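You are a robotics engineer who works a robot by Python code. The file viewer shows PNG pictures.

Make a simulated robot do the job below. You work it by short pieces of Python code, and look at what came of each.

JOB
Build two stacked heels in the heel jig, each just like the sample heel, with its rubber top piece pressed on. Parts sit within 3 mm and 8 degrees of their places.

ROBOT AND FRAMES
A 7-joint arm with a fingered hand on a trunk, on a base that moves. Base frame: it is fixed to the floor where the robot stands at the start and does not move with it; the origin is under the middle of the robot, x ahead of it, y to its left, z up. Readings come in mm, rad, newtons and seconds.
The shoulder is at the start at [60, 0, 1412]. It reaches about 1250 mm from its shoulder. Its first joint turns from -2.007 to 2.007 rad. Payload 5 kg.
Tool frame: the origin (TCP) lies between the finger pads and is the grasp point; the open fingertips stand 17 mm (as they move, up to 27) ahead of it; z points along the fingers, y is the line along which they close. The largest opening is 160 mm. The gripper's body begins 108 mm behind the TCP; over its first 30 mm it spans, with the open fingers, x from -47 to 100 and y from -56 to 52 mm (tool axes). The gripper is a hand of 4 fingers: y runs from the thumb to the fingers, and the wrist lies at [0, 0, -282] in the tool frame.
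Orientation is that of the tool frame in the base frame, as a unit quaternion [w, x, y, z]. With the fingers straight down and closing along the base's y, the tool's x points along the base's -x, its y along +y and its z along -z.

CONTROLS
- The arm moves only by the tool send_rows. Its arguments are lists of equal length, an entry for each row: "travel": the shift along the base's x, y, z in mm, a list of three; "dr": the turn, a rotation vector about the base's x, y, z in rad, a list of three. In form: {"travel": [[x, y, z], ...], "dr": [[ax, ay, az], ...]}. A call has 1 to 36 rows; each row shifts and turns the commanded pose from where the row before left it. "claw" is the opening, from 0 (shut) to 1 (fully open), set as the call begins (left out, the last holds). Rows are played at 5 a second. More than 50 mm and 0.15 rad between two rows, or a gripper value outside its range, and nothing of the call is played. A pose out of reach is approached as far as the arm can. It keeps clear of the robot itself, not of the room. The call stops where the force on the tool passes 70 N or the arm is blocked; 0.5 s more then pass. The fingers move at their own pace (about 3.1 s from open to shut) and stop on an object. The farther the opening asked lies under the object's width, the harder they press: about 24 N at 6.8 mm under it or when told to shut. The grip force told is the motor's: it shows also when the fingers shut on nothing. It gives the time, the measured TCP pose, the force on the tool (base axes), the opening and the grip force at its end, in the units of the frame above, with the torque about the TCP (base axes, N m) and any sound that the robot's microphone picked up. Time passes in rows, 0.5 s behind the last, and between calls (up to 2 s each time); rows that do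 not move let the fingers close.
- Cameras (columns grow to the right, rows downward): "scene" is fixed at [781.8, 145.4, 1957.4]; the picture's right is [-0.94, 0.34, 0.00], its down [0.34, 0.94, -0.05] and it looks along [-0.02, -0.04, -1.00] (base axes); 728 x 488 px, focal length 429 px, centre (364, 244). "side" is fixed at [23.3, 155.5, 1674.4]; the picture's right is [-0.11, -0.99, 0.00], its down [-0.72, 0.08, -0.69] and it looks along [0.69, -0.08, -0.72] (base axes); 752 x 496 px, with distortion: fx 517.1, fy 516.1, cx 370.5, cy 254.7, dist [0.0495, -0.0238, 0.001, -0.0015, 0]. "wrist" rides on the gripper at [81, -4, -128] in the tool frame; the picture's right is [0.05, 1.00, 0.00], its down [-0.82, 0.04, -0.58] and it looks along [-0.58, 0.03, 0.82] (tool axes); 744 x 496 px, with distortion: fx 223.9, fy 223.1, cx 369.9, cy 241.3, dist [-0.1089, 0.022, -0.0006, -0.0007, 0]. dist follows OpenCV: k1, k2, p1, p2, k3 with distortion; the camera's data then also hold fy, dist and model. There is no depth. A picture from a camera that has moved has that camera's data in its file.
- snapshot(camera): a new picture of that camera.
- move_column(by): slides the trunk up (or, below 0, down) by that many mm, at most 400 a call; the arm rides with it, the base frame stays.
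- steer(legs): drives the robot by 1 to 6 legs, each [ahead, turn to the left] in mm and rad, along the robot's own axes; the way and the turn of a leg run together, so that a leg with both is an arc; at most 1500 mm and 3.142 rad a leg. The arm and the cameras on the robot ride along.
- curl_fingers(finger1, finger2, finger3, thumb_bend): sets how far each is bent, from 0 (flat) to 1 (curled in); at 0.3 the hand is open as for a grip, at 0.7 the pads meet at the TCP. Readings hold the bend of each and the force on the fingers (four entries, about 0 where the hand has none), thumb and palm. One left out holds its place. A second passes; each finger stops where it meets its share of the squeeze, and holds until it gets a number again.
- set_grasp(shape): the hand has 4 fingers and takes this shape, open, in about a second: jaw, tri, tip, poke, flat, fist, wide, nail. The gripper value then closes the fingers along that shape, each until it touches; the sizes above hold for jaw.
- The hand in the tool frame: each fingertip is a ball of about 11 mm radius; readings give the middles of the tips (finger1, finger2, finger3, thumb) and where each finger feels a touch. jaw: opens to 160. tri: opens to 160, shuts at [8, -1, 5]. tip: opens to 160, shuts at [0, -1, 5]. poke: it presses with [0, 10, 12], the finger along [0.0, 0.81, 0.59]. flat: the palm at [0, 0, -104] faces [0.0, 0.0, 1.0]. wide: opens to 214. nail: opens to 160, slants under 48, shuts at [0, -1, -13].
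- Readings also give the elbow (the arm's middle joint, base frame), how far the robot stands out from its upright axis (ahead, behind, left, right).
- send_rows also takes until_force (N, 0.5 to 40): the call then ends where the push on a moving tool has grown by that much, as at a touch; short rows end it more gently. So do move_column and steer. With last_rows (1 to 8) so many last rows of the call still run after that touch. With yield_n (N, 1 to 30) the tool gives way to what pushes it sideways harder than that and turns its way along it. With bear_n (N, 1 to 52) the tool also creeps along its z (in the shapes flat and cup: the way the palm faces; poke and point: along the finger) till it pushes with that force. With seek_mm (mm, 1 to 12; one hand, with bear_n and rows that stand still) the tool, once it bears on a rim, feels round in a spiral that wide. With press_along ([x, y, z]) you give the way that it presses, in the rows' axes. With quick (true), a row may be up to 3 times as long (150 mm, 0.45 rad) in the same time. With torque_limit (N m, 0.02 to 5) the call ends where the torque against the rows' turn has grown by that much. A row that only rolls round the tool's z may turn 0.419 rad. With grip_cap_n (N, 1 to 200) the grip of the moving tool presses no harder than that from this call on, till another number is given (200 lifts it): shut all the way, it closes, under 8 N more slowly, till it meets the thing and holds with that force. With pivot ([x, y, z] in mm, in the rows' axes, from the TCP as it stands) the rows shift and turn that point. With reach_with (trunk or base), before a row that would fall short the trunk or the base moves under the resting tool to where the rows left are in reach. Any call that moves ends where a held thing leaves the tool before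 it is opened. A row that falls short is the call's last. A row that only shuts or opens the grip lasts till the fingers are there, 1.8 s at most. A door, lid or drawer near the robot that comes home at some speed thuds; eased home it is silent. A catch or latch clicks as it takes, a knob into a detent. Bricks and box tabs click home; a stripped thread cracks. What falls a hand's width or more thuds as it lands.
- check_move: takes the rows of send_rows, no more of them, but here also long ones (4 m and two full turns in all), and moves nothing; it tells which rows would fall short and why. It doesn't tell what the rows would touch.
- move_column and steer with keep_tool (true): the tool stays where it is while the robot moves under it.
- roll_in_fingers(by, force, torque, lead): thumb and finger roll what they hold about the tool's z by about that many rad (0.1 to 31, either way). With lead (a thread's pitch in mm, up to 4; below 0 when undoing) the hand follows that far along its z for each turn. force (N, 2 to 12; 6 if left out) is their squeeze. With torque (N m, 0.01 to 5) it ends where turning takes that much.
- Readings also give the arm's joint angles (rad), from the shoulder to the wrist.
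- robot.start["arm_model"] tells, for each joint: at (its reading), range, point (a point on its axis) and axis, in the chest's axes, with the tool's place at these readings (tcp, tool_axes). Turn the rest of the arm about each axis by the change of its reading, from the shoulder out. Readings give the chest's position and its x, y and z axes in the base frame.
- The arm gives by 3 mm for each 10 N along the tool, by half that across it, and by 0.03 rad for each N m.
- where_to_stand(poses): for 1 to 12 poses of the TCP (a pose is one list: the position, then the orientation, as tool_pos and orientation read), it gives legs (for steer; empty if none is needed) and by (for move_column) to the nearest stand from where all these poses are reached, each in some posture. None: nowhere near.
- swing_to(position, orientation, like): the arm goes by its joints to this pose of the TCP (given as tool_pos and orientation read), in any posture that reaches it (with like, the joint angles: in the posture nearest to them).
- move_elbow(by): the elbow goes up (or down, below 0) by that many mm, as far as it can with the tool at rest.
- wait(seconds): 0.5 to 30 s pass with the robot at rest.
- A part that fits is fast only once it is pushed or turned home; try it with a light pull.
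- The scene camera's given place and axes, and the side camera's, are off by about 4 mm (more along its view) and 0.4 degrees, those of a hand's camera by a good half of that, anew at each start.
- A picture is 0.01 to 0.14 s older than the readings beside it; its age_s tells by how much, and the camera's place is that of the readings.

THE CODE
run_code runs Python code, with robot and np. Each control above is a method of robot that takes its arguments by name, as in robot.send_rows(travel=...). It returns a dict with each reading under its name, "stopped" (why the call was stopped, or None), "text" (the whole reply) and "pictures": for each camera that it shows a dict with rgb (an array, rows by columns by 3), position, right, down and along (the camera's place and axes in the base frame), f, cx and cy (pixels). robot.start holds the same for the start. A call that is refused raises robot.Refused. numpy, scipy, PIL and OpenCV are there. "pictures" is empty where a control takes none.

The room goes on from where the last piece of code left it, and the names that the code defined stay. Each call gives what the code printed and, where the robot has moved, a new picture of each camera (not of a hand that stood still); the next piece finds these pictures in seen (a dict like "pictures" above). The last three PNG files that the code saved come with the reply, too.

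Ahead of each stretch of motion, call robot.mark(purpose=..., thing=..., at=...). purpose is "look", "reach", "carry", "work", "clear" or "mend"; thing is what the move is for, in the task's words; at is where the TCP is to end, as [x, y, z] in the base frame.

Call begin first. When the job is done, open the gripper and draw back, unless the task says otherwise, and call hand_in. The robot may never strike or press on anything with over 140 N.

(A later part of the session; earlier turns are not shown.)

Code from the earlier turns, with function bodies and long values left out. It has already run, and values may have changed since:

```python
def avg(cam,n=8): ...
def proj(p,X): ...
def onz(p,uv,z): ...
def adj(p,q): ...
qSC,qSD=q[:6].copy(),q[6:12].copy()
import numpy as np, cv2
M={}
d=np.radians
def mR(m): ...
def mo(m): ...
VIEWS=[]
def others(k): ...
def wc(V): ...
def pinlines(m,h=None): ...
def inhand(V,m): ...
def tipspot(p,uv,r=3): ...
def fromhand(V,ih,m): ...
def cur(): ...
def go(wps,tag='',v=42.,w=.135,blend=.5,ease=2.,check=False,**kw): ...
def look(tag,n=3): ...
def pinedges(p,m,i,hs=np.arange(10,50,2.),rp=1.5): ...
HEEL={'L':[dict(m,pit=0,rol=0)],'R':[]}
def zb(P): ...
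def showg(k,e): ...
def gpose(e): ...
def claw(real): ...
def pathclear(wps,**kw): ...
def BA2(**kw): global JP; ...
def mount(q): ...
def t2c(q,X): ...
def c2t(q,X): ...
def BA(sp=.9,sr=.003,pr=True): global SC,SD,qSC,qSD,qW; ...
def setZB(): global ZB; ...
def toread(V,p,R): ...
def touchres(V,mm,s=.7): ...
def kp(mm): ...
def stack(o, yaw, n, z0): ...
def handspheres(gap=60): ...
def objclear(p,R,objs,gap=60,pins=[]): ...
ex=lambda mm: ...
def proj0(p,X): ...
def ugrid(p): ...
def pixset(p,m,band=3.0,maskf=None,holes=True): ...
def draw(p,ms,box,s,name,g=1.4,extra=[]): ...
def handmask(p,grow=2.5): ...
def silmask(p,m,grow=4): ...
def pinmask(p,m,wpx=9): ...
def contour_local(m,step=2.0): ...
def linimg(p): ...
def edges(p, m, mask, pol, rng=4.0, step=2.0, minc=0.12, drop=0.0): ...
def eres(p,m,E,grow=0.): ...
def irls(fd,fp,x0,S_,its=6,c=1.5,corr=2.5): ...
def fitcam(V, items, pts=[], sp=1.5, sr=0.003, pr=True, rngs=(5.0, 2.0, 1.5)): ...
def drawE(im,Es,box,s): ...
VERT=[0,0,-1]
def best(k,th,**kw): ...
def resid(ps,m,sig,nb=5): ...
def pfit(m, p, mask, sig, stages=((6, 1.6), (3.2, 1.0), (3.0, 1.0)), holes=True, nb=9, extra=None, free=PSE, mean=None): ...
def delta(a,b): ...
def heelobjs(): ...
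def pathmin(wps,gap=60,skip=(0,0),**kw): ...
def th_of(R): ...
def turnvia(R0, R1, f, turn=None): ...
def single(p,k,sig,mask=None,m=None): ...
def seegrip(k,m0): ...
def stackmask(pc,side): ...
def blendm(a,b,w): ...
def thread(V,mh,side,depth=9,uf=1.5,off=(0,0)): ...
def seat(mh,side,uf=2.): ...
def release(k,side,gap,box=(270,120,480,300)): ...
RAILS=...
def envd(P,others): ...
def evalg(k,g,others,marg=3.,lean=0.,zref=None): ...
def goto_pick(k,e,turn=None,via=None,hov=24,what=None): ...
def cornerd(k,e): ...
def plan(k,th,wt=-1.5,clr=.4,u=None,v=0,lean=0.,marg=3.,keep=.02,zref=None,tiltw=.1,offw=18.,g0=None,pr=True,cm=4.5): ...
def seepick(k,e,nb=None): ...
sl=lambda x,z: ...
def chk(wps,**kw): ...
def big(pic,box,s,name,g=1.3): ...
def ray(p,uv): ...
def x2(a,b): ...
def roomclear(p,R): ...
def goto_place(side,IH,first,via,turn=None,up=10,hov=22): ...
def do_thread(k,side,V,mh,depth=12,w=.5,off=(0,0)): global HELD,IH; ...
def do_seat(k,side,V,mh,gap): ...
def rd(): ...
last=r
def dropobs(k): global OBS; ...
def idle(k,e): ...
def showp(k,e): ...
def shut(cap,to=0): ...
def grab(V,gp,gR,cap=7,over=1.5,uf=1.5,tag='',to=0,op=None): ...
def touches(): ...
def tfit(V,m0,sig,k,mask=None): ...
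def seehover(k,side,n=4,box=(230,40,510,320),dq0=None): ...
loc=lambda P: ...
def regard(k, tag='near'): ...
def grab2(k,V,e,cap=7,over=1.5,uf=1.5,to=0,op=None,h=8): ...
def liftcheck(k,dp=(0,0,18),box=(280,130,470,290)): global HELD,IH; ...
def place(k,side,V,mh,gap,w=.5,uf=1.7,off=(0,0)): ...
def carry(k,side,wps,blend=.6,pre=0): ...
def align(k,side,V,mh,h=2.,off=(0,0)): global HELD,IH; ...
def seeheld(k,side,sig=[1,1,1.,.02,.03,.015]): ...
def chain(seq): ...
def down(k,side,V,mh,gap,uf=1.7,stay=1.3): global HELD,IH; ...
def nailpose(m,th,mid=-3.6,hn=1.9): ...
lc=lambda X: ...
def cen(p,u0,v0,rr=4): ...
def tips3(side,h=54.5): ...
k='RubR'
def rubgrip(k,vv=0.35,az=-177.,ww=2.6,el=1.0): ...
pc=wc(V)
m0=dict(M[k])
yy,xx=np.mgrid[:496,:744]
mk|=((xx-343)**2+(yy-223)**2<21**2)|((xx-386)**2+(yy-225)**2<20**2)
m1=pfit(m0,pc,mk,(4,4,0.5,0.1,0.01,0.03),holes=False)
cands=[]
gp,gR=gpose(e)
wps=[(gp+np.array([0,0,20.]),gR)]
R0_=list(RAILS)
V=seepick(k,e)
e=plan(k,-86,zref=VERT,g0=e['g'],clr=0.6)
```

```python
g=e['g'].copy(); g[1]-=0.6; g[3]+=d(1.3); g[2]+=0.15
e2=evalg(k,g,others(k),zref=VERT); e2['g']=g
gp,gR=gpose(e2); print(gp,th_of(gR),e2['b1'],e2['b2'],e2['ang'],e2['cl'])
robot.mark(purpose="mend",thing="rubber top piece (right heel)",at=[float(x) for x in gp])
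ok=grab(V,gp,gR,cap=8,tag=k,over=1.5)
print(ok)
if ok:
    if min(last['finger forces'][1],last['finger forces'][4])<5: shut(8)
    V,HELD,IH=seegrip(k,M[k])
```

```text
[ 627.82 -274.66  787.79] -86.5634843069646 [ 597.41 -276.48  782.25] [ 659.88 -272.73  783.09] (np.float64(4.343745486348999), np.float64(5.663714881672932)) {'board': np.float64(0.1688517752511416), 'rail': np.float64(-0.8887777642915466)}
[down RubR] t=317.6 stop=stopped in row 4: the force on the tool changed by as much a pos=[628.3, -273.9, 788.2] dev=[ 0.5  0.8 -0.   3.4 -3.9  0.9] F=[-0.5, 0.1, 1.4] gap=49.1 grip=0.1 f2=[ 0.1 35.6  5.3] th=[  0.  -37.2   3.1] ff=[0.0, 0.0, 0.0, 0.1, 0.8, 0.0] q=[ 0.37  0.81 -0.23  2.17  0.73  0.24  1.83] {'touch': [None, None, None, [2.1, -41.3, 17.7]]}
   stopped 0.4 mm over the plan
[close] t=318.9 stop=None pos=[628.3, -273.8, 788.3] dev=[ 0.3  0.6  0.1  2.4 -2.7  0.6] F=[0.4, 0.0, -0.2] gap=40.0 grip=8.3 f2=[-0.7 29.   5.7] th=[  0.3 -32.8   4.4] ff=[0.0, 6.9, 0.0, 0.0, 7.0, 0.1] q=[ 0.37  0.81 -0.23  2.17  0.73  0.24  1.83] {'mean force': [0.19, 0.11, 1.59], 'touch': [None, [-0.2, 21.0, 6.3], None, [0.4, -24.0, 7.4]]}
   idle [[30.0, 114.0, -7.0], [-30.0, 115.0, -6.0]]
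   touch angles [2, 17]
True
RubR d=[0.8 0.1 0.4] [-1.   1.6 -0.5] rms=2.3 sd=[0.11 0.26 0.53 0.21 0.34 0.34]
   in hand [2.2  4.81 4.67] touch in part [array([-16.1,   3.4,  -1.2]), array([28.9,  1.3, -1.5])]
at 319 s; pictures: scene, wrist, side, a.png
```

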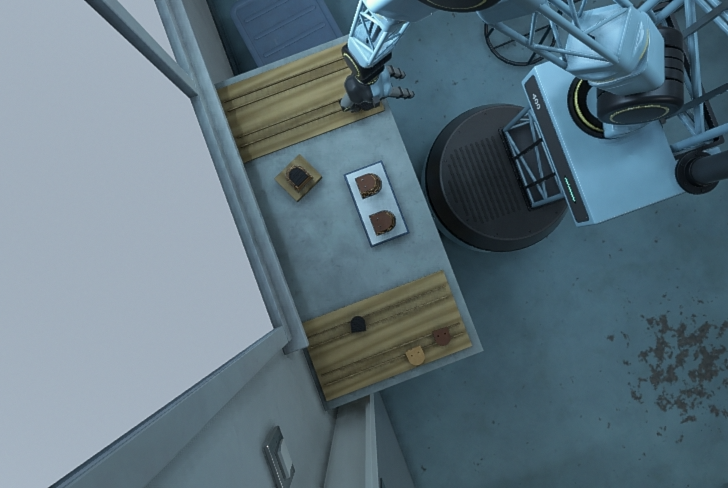

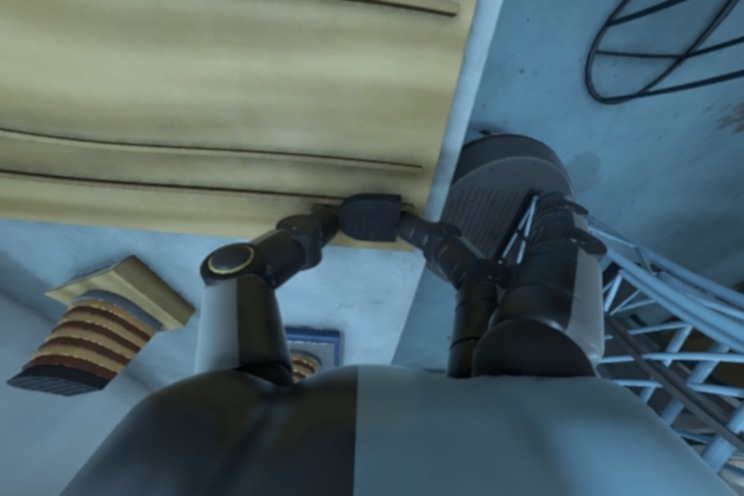

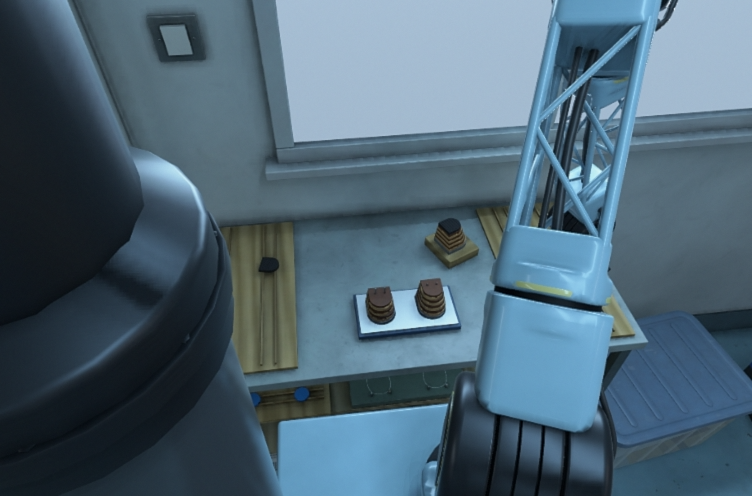

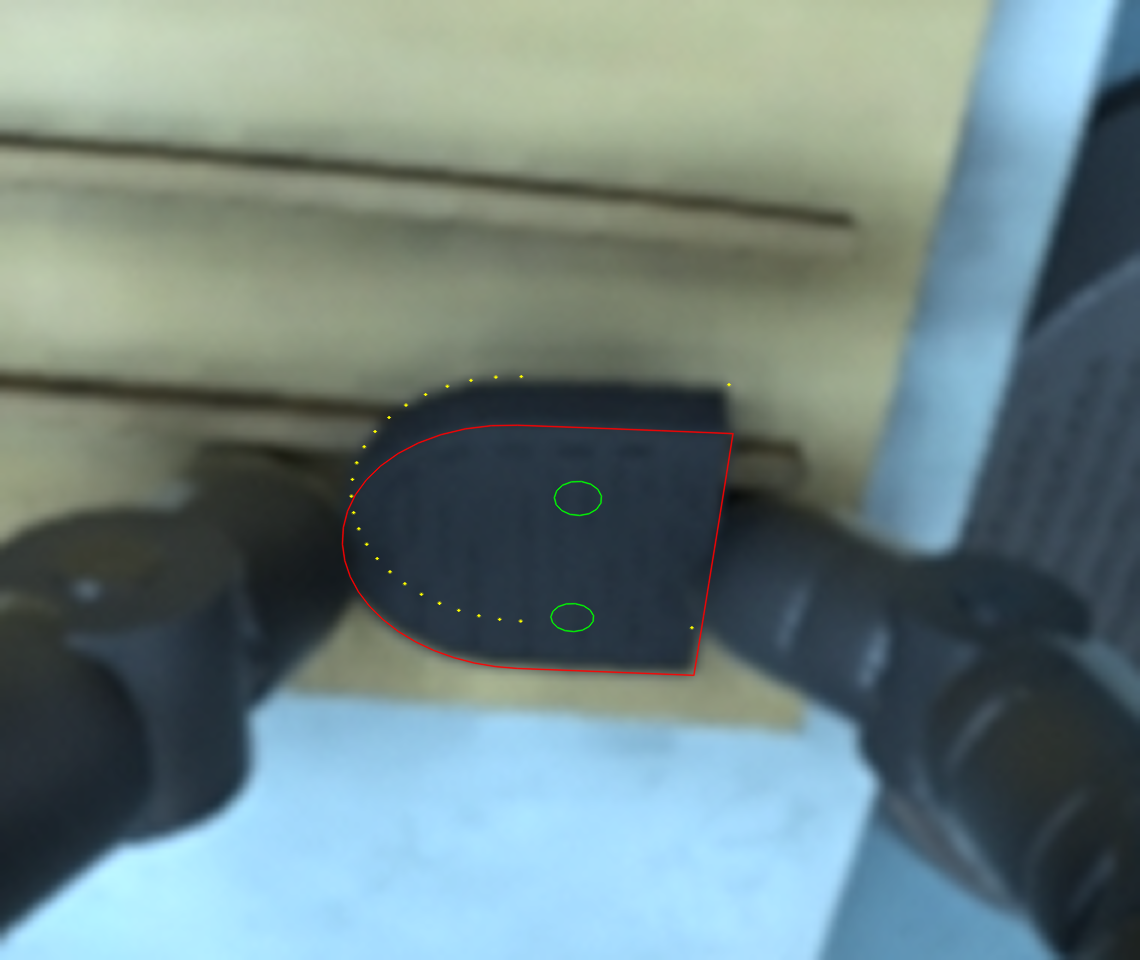

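```python
p0,R0=cur()
robot.mark(purpose="carry",thing="rubber top piece (right heel)",at=[float(x) for x in (p0+np.array([0,2,20]))])
IH0=IH
out=liftcheck(k,dp=(0,2,20))
print(last.get('stopped'),last.get('fingertips'),last.get('touch'))
print(IH0,IH)
```

```text
[lift RubR] t=320.0 stop=None pos=[627.4, -273.1, 809.0] dev=[-0.9 -0.7  1.   1.6 -0.5  0.6] F=[-0.1, 0.7, -0.2] gap=40.0 grip=7.6 f2=[-0.7 29.   5.7] th=[  0.3 -32.8   4.4] ff=[0.0, 6.3, 0.1, 0.0, 6.1, 0.0] q=[ 0.33  0.77 -0.27  2.19  0.72  0.28  1.85] {'touch': [None, [-0.3, 21.1, 5.9], None, [0.8, -23.8, 6.9]]}
   touch n 1 [[-0.3, 21.1, 5.9], [0.8, -23.8, 6.9]] h [-1.  -0.8]
d=[ 0.2 -0.2  0. ] [-0.9  0.4  0.4] rms=1.7 sd=[0.11 0.23 0.44 0.2  0.33 0.33]
  in hand [2.45 4.64 4.63]
None [[29.9, 97.3, 4.6], [-0.7, 29.0, 5.7], [-30.5, 96.5, 4.8], [0.3, -32.8, 4.4]] [None, [-0.3, 21.1, 5.9], None, [0.8, -23.8, 6.9]]
(array([2.2 , 4.81, 4.67]), array([[-0.03, -0.96, -0.28],
       [-1.  ,  0.04, -0.02],
       [ 0.03,  0.28, -0.96]])) (array([2.45, 4.64, 4.63]), array([[-0.02, -0.96, -0.27],
       [-1.  ,  0.03, -0.03],
       [ 0.04,  0.27, -0.96]]))
at 320 s; pictures: scene, wrist, side, a.png
```

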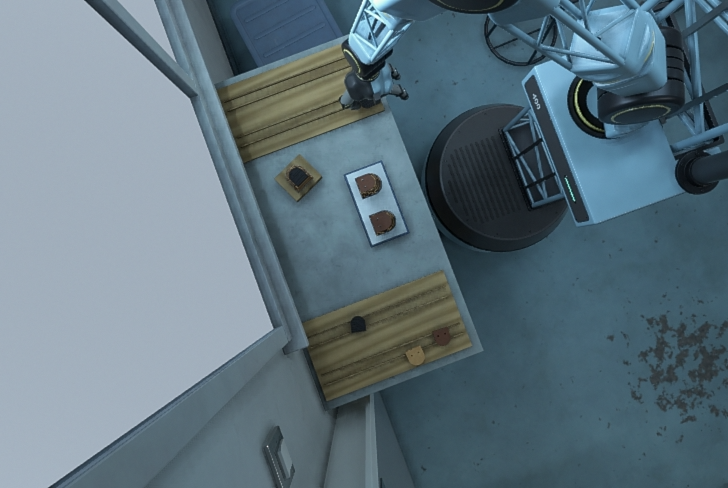

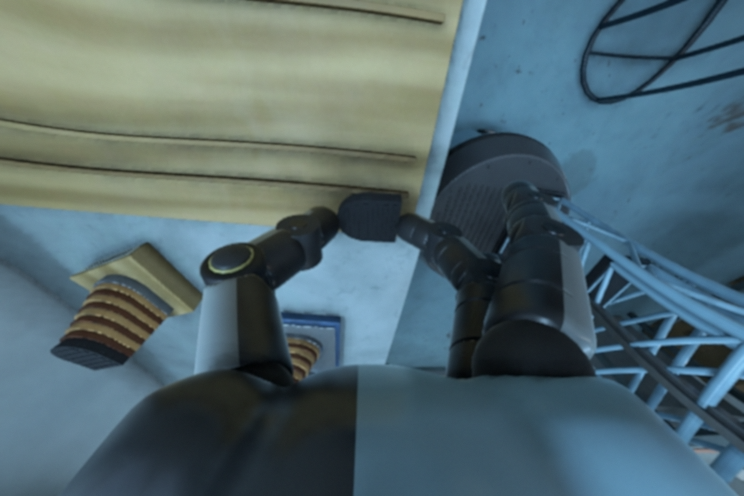

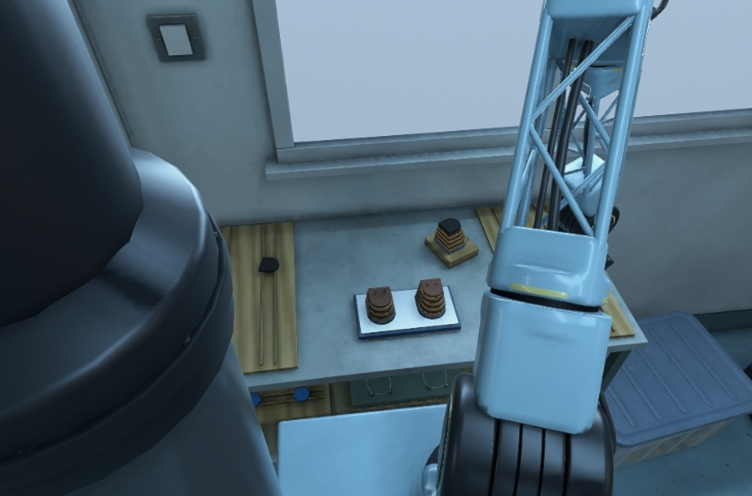

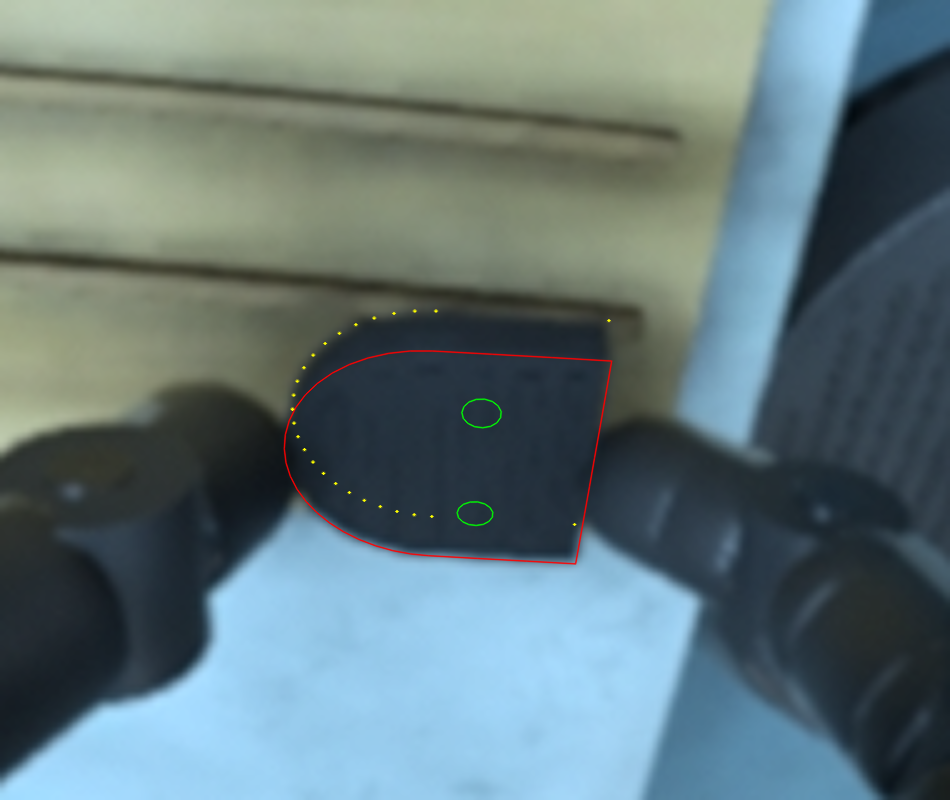

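```python
side='R'
wps,hp=goto_place(side,IH,first=[(2,8,16)],via=[((645,-212,868),0.3),((682,-118,884),0.72)],turn=180,up=9.0)
print([ (np.round(w[0],1).tolist(), round(float(th_of(w[1])),1)) for w in wps])
chk(wps,blend=0.6)
c_=pathmin(wps,gap=44,blend=0.6)
```

```text
hover [712.8 -55.7 857.4] 89.9 [-0.03 -0.27 -0.96]
[([629.9, -264.8, 824.4], -86.6), ([645.0, -212.0, 868.0], -33.7), ([682.0, -118.0, 884.0], 40.4), ([712.8, -55.7, 879.4], 89.9), ([712.8, -55.7, 857.4], 89.9)]
26 every row is in reach
fingertips at the last pose, as now bent (base frame): [[810.0, -28.0, 842.0], [741.0, -57.0, 851.0], [808.0, -86.0, 858.0], [679.0, -55.0, 854.0]]
rows 26 sample 31.0 heels [175. 173. 163. 151.  32.  32.  19.  12.] 32.0 room 138.0
at 320 s; pictures: scene, wrist, side
```

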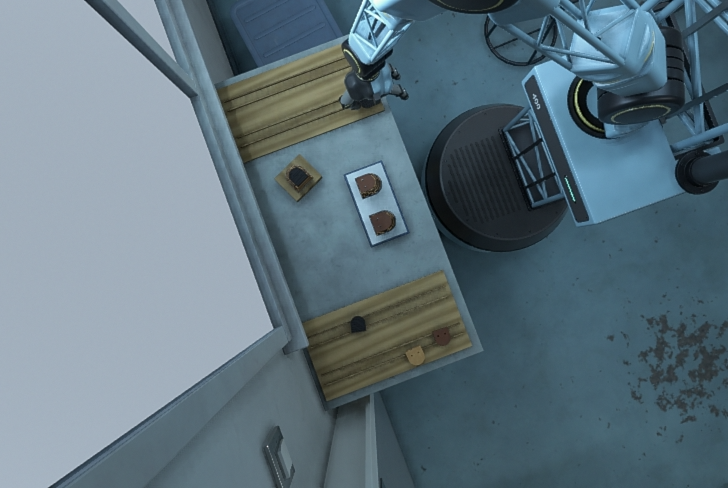

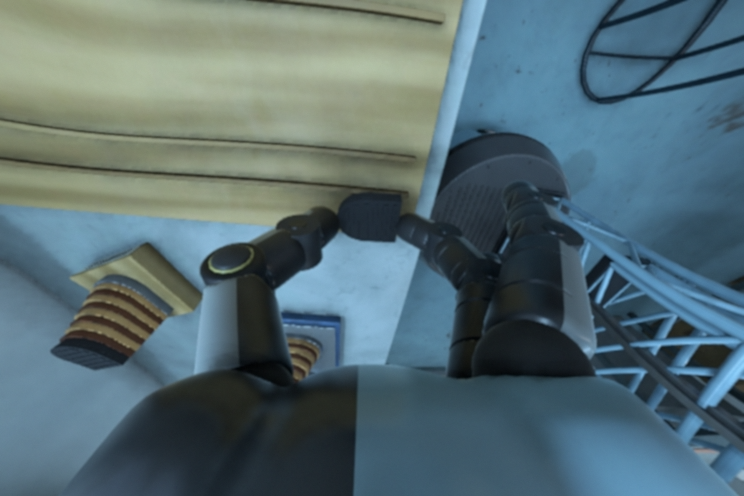

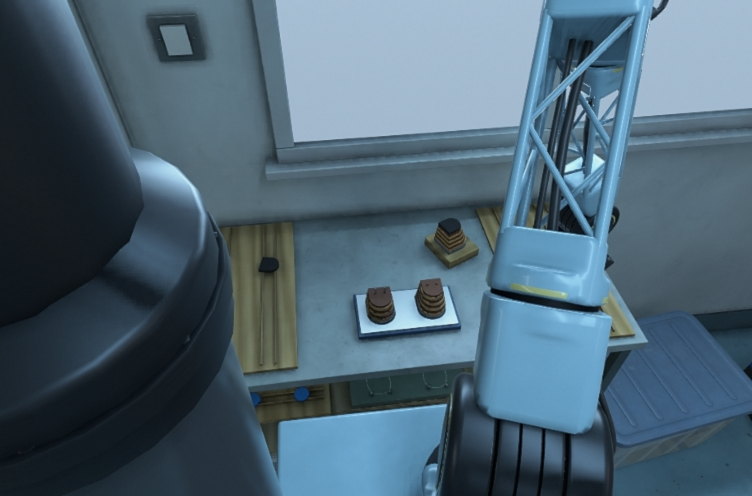

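```python
dq_=VIEWS[-1]['dq'].copy()
Vh=look('RubR_ref',12); Vh['dq']=dq_; pch=wc(Vh)
REF=Vh
m_=fromhand(Vh,IH,HELD)
mk=handmask(pch)
res={}
for W_,L_,t_ in ((40.5,42.7,8),(41.0,43.3,8),(41.5,44.0,8),(40.5,44,8),(40.5,42.7,7),(40.5,42.7,9)):
    mm=dict(m_,W=W_,L=L_,t=t_)
    mf=pfit(mm,pch,mk,(2,2,2.,0.05,0.03,0.03),holes=False)
    ih=inhand(Vh,mf); res[(W_,L_,t_)]=(mf,ih)
    print(W_,L_,t_,'rms %.2f'%mf['rms'],np.round(ih[0],2),np.round(np.degrees([mf['yaw'],mf['pit'],mf['rol']]),1))
draw(pch,[res[(40.5,42.7,8)][0]],(320,175,425,255),10,'a.png',1.3)
big(pch,(320,175,425,255),10,'b.png',3.0)
```

```text
40.5 42.7 8 rms 1.65 [2.74 4.62 4.06] [  4.4   2.7 -15.8]
41.0 43.3 8 rms 1.65 [1.84 4.91 5.64] [  4.4   2.7 -15.7]
41.5 44.0 8 rms 1.64 [0.8  5.26 7.49] [  4.4   2.8 -15.5]
40.5 44 8 rms 1.63 [0.98 5.28 7.47] [  4.2   2.7 -13.9]
40.5 42.7 7 rms 1.60 [3.16 4.49 3.97] [  4.5   2.7 -14.7]
40.5 42.7 9 rms 1.78 [2.   4.77 4.81] [  4.3   2.7 -16.4]
at 320 s; pictures: a.png, b.png
```

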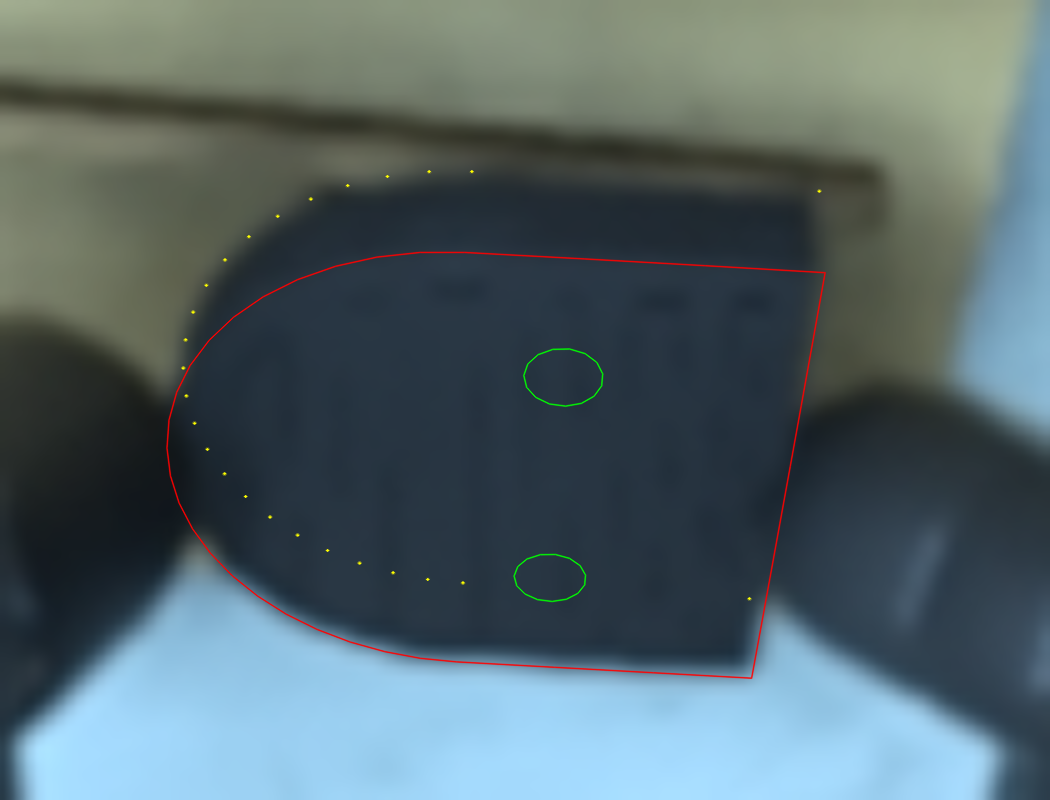

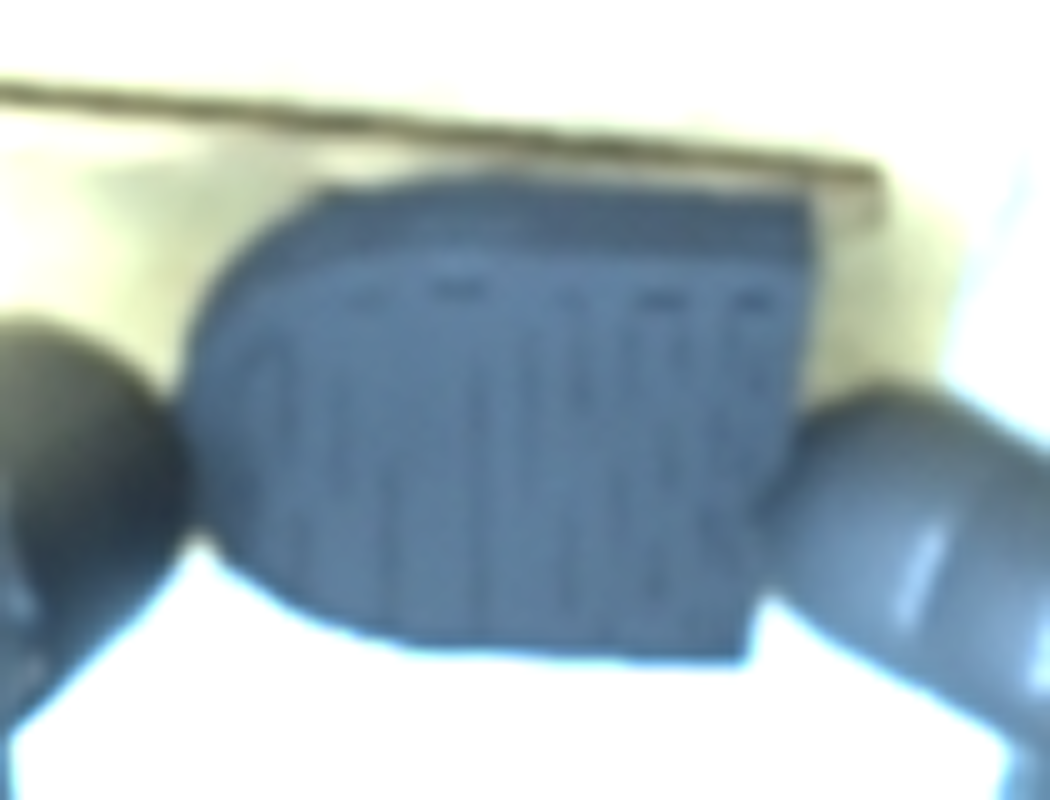

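```python
mm=dict(m_,W=40.8,L=43.05,t=8)
HELD=pfit(mm,pch,mk,(2,2,2.,0.05,0.03,0.03),holes=False); IH=inhand(Vh,HELD); print(IH)
M[k]=dict(M[k],W=40.8,L=43.05)
IHREF=IH
wps,hp=goto_place(side,IH,first=[(2,8,16)],via=[((645,-212,868),0.3),((682,-118,884),0.72)],turn=180,up=9.0)
robot.mark(purpose="carry",thing="rubber top piece (right heel)",at=[float(x) for x in wps[-1][0]])
r=carry(k,side,wps)
if not last.get('stopped'):
    V,mh=seehover(k,side)
    print(fromhand(V,IH,HELD))
```

```text
(array([2.21, 4.8 , 4.98]), array([[-0.02, -0.96, -0.27],
       [-1.  ,  0.03, -0.03],
       [ 0.04,  0.27, -0.96]]))
hover [712.7 -55.4 857.6] 89.9 [-0.03 -0.27 -0.96]
[carry RubR] t=325.5 stop=None pos=[712.4, -55.3, 857.0] dev=[-0.3  0.1 -0.6  2.   2.8  1.3] F=[0.0, -0.3, 0.3] gap=40.0 grip=8.0 f2=[-0.7 29.   5.7] th=[  0.3 -32.8   4.4] ff=[0.0, 6.3, 0.0, 0.0, 5.9, 0.0] q=[-0.12  0.68 -0.09  2.17 -0.6   0.4   0.61] {'touch': [None, [0.1, 21.7, 6.6], None, [0.9, -22.6, 6.3]]}
dq [ 0.05 -0.05 -0.14  1.28 -0.11  4.88  0.09] +- [0.55 0.77 0.51 2.21 2.79 0.96] rms 0.31 [165]
   touch n 2 [[-0.1, 21.4, 6.2], [0.8, -23.2, 6.6]] h [-0.6  0.4]
held d=[-0.4 -0.2 -0.6] [0.6 0.2 1.4] rms=7.0 sd=[0.05 0.24 0.26 0.19 0.22 0.28]
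held x=717.1 y=-54.3 z=850.7 W=40.8 L=43.0 a=15.8 t=8.0 yaw=-178.2 pit=0.2 rol=1.3 e=1.00 rms=7.0 [0.4 0.5]
{'x': np.float64(717.5314434391697), 'y': np.float64(-54.151552679351795), 'z': np.float64(851.2830420560912), 'yaw': np.float64(-3.120342240550036), 'pit': np.float64(-0.0009651843482825218), 'rol': np.float64(-0.0017932429526748006), 'W': 40.8, 'L': 43.05, 'a': 15.8, 't': 8, 'rms': 1.6490268815940659, 'sigs': [0.4, 0.5], 'rh': 2.6, 'sd': array([0.11, 0.25, 0.5 , 0.  , 0.01, 0.01])}
at 325 s; pictures: scene, wrist, side, a.png
```

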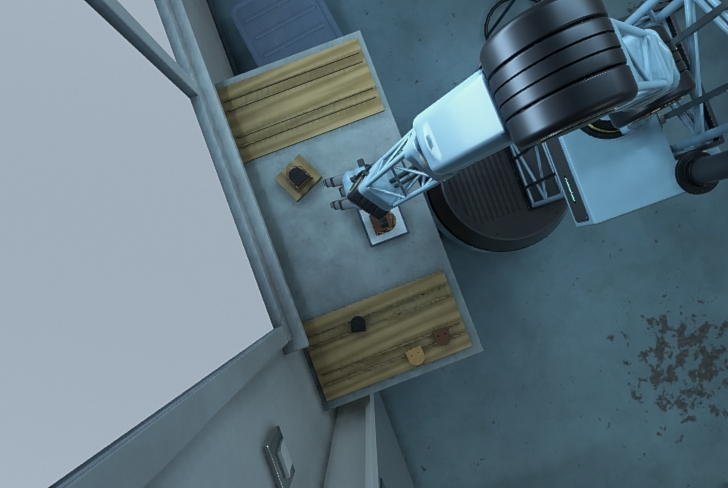

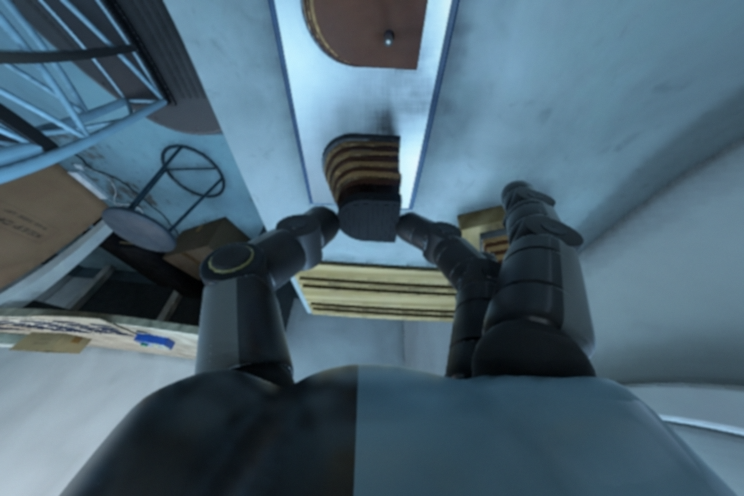

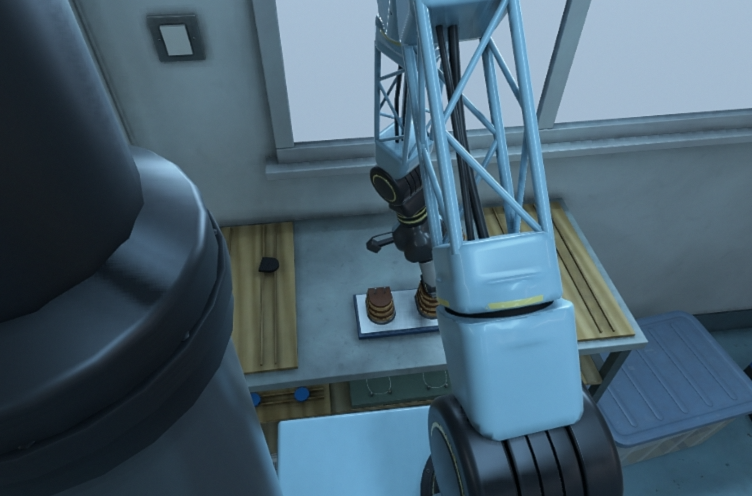

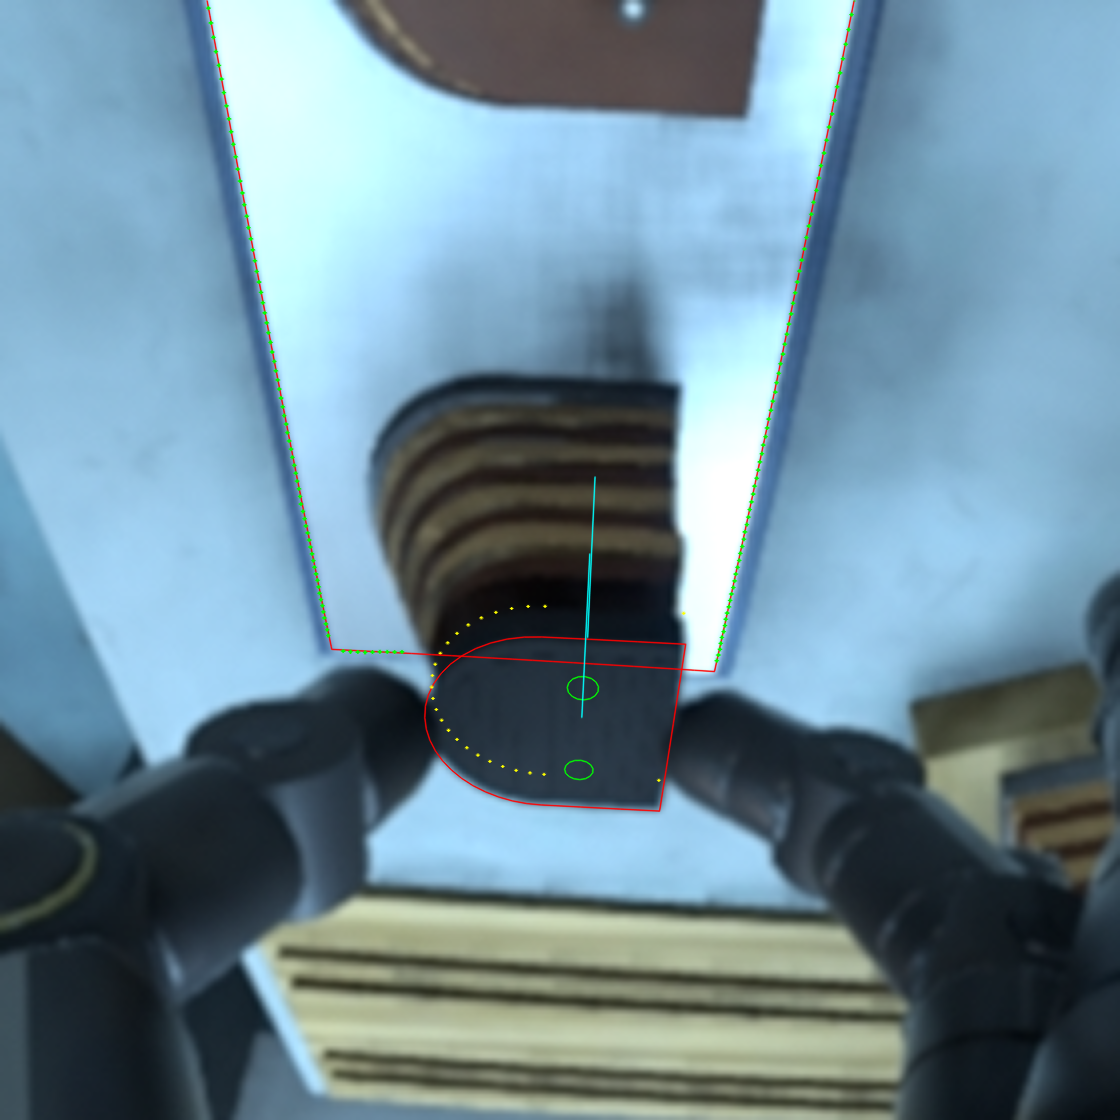

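```python
pc=wc(V)
X=pinlines(HEEL['L'][0],55)[1][1]; uv=proj(pc,X[None])[0]; s_=tipspot(pc,uv,3); print('left pin residual',uv,s_,onz(pc,np.array(s_[:2]),X[2])-X)
def edgepos(p,pts,dirs,rng=4):
    im=linimg(p); im=im if im.ndim==2 else im.mean(2)
    from scipy.ndimage import map_coordinates
    out=[]
    for (u,v),(du,dv) in zip(pts,dirs):
        t=np.linspace(-rng,rng,41); acc=0
        for o in (-1,0,1): acc=acc+map_coordinates(im,[v+t*dv+o*du,u+t*du-o*dv],order=1)
        f=(acc-acc[:4].mean())/(acc[-4:].mean()-acc[:4].mean())
        out.append(np.interp(0.5,np.maximum.accumulate(f),t))
    return np.array(out)
pts=[(368,240.5),(378,241),(388,241.5),(348,235),(395,238)]; dirs=[(0,1),(0,1),(0,1),(-.6,.8),(1,0)]
print(edgepos(pch,pts,dirs,3),edgepos(pc,pts,dirs,3))
big(pc,(320,160,425,255),9,'b.png',3.5)
sd=adj(avg('side',8),qSD); draw(sd,[HEEL['R'][-1],fromhand(V,IH,HELD)],(400,265,460,325),14,'c.png',1.8)
```

```text
left pin residual [389.18  39.46] [387.98  41.42] [[-0.44 -0.72  0.  ]]
[0.25 0.59 0.43 1.   0.5 ] [0.19 0.55 0.45 0.7  0.43]
at 325 s; pictures: b.png, c.png
```

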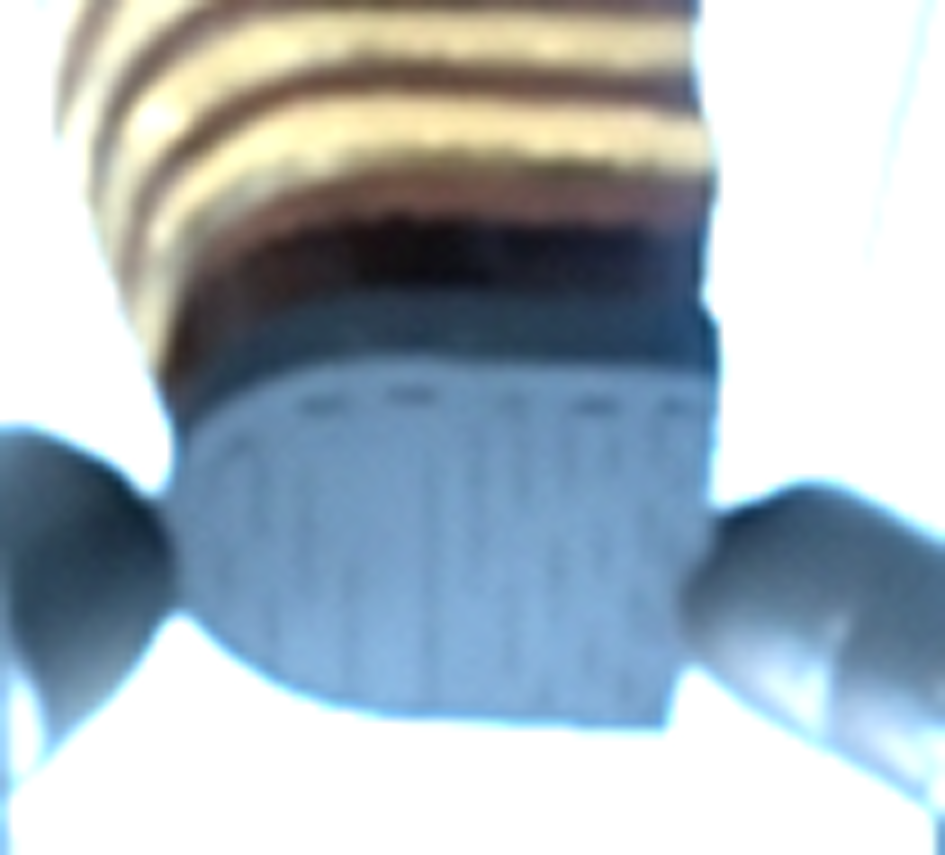

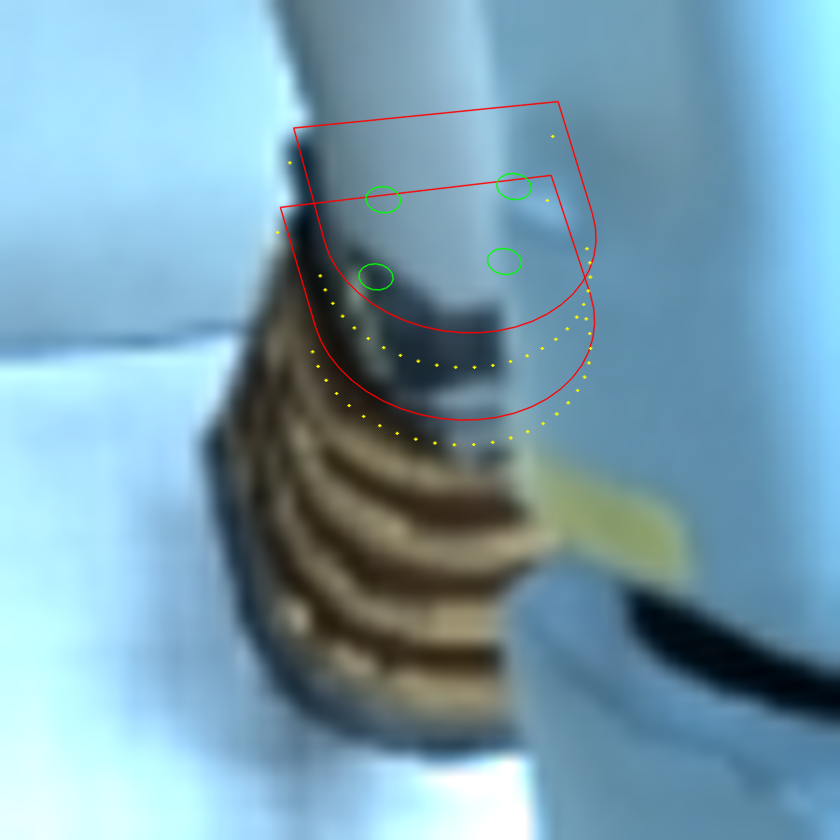

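```python
mh=fromhand(V,IH,HELD)
robot.mark(purpose="carry",thing="rubber top piece (right heel)",at=[712.0,-56.6,846.0])
r=align(k,side,V,mh,h=2.0,off=(-0.3,-0.8))
def seerub(tag,n=6):
    dq_=VIEWS[-1]['dq'].copy()
    V=look(tag,n); V['dq']=dq_
    return V
IHk,HELDk=IH,HELD
V,mh=seeheld(k,side,[.3,.3,.2,.005,.005,.005])
IH,HELD=IHk,HELDk
mh=fromhand(V,IH,HELD); print('by hand',mo(mh),np.degrees([mh['yaw'],mh['pit'],mh['rol']]))
pc=wc(V)
X=pinlines(HEEL['L'][0],55)[1][1]; uv=proj(pc,X[None])[0]; s_=tipspot(pc,uv+np.array([-.5,1]),3); print('left pin residual',uv,s_,onz(pc,np.array(s_[:2]),X[2])-X)
print(HEEL['R'][0]['x'],HEEL['R'][0]['y'],HEEL['R'][0]['z'])
big(pc,(320,160,425,255),9,'b.png',3.5)
sd=adj(avg('side',8),qSD); draw(sd,[dict(HEEL['R'][-1],x=717.2,y=-54.9,yaw=d(-179)),mh],(400,265,460,325),14,'c.png',1.8)
```

```text
corr [-0.5 -1.2 -3.7] [-0.1 -0.1 -0.3]
[align] t=326.2 stop=None pos=[711.1, -54.4, 853.2] dev=[-0.7  1.8 -0.2  0.3  1.5 -2.1] F=[0.2, 0.5, 0.1] gap=40.0 grip=8.0 f2=[-0.7 29.   5.7] th=[  0.3 -32.8   4.4] ff=[0.0, 6.3, 0.0, 0.0, 5.8, 0.0] q=[-0.12  0.69 -0.09  2.17 -0.59  0.39  0.62] {'touch': [None, [0.1, 20.8, 5.9], None, [1.1, -22.4, 7.1]]}
dq [-0.64  0.83  1.1   2.72  0.53  8.36  0.01] +- [0.54 0.98 0.49 2.22 2.79 0.86] rms 0.34 [157]
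d=[-0.4  0.1 -0.1] [0.5 0.1 0.6] rms=7.4 sd=[0.05 0.14 0.14 0.15 0.16 0.18]
held x=716.0 y=-53.5 z=848.4 W=40.8 L=43.0 a=15.8 t=8.0 yaw=-178.5 pit=0.1 rol=0.5 e=1.00 rms=7.4 [0.4 0.5]
by hand [716.46 -53.61 848.57] [-178.96   -0.08   -0.12]
left pin residual [390.95  42.04] [390.13  40.98] [[-0.37  0.34  0.  ]]
717.3329525755912 -54.63700140926784 783.106658688011
at 326 s; pictures: scene, wrist, side, a.png, b.png, c.png
```

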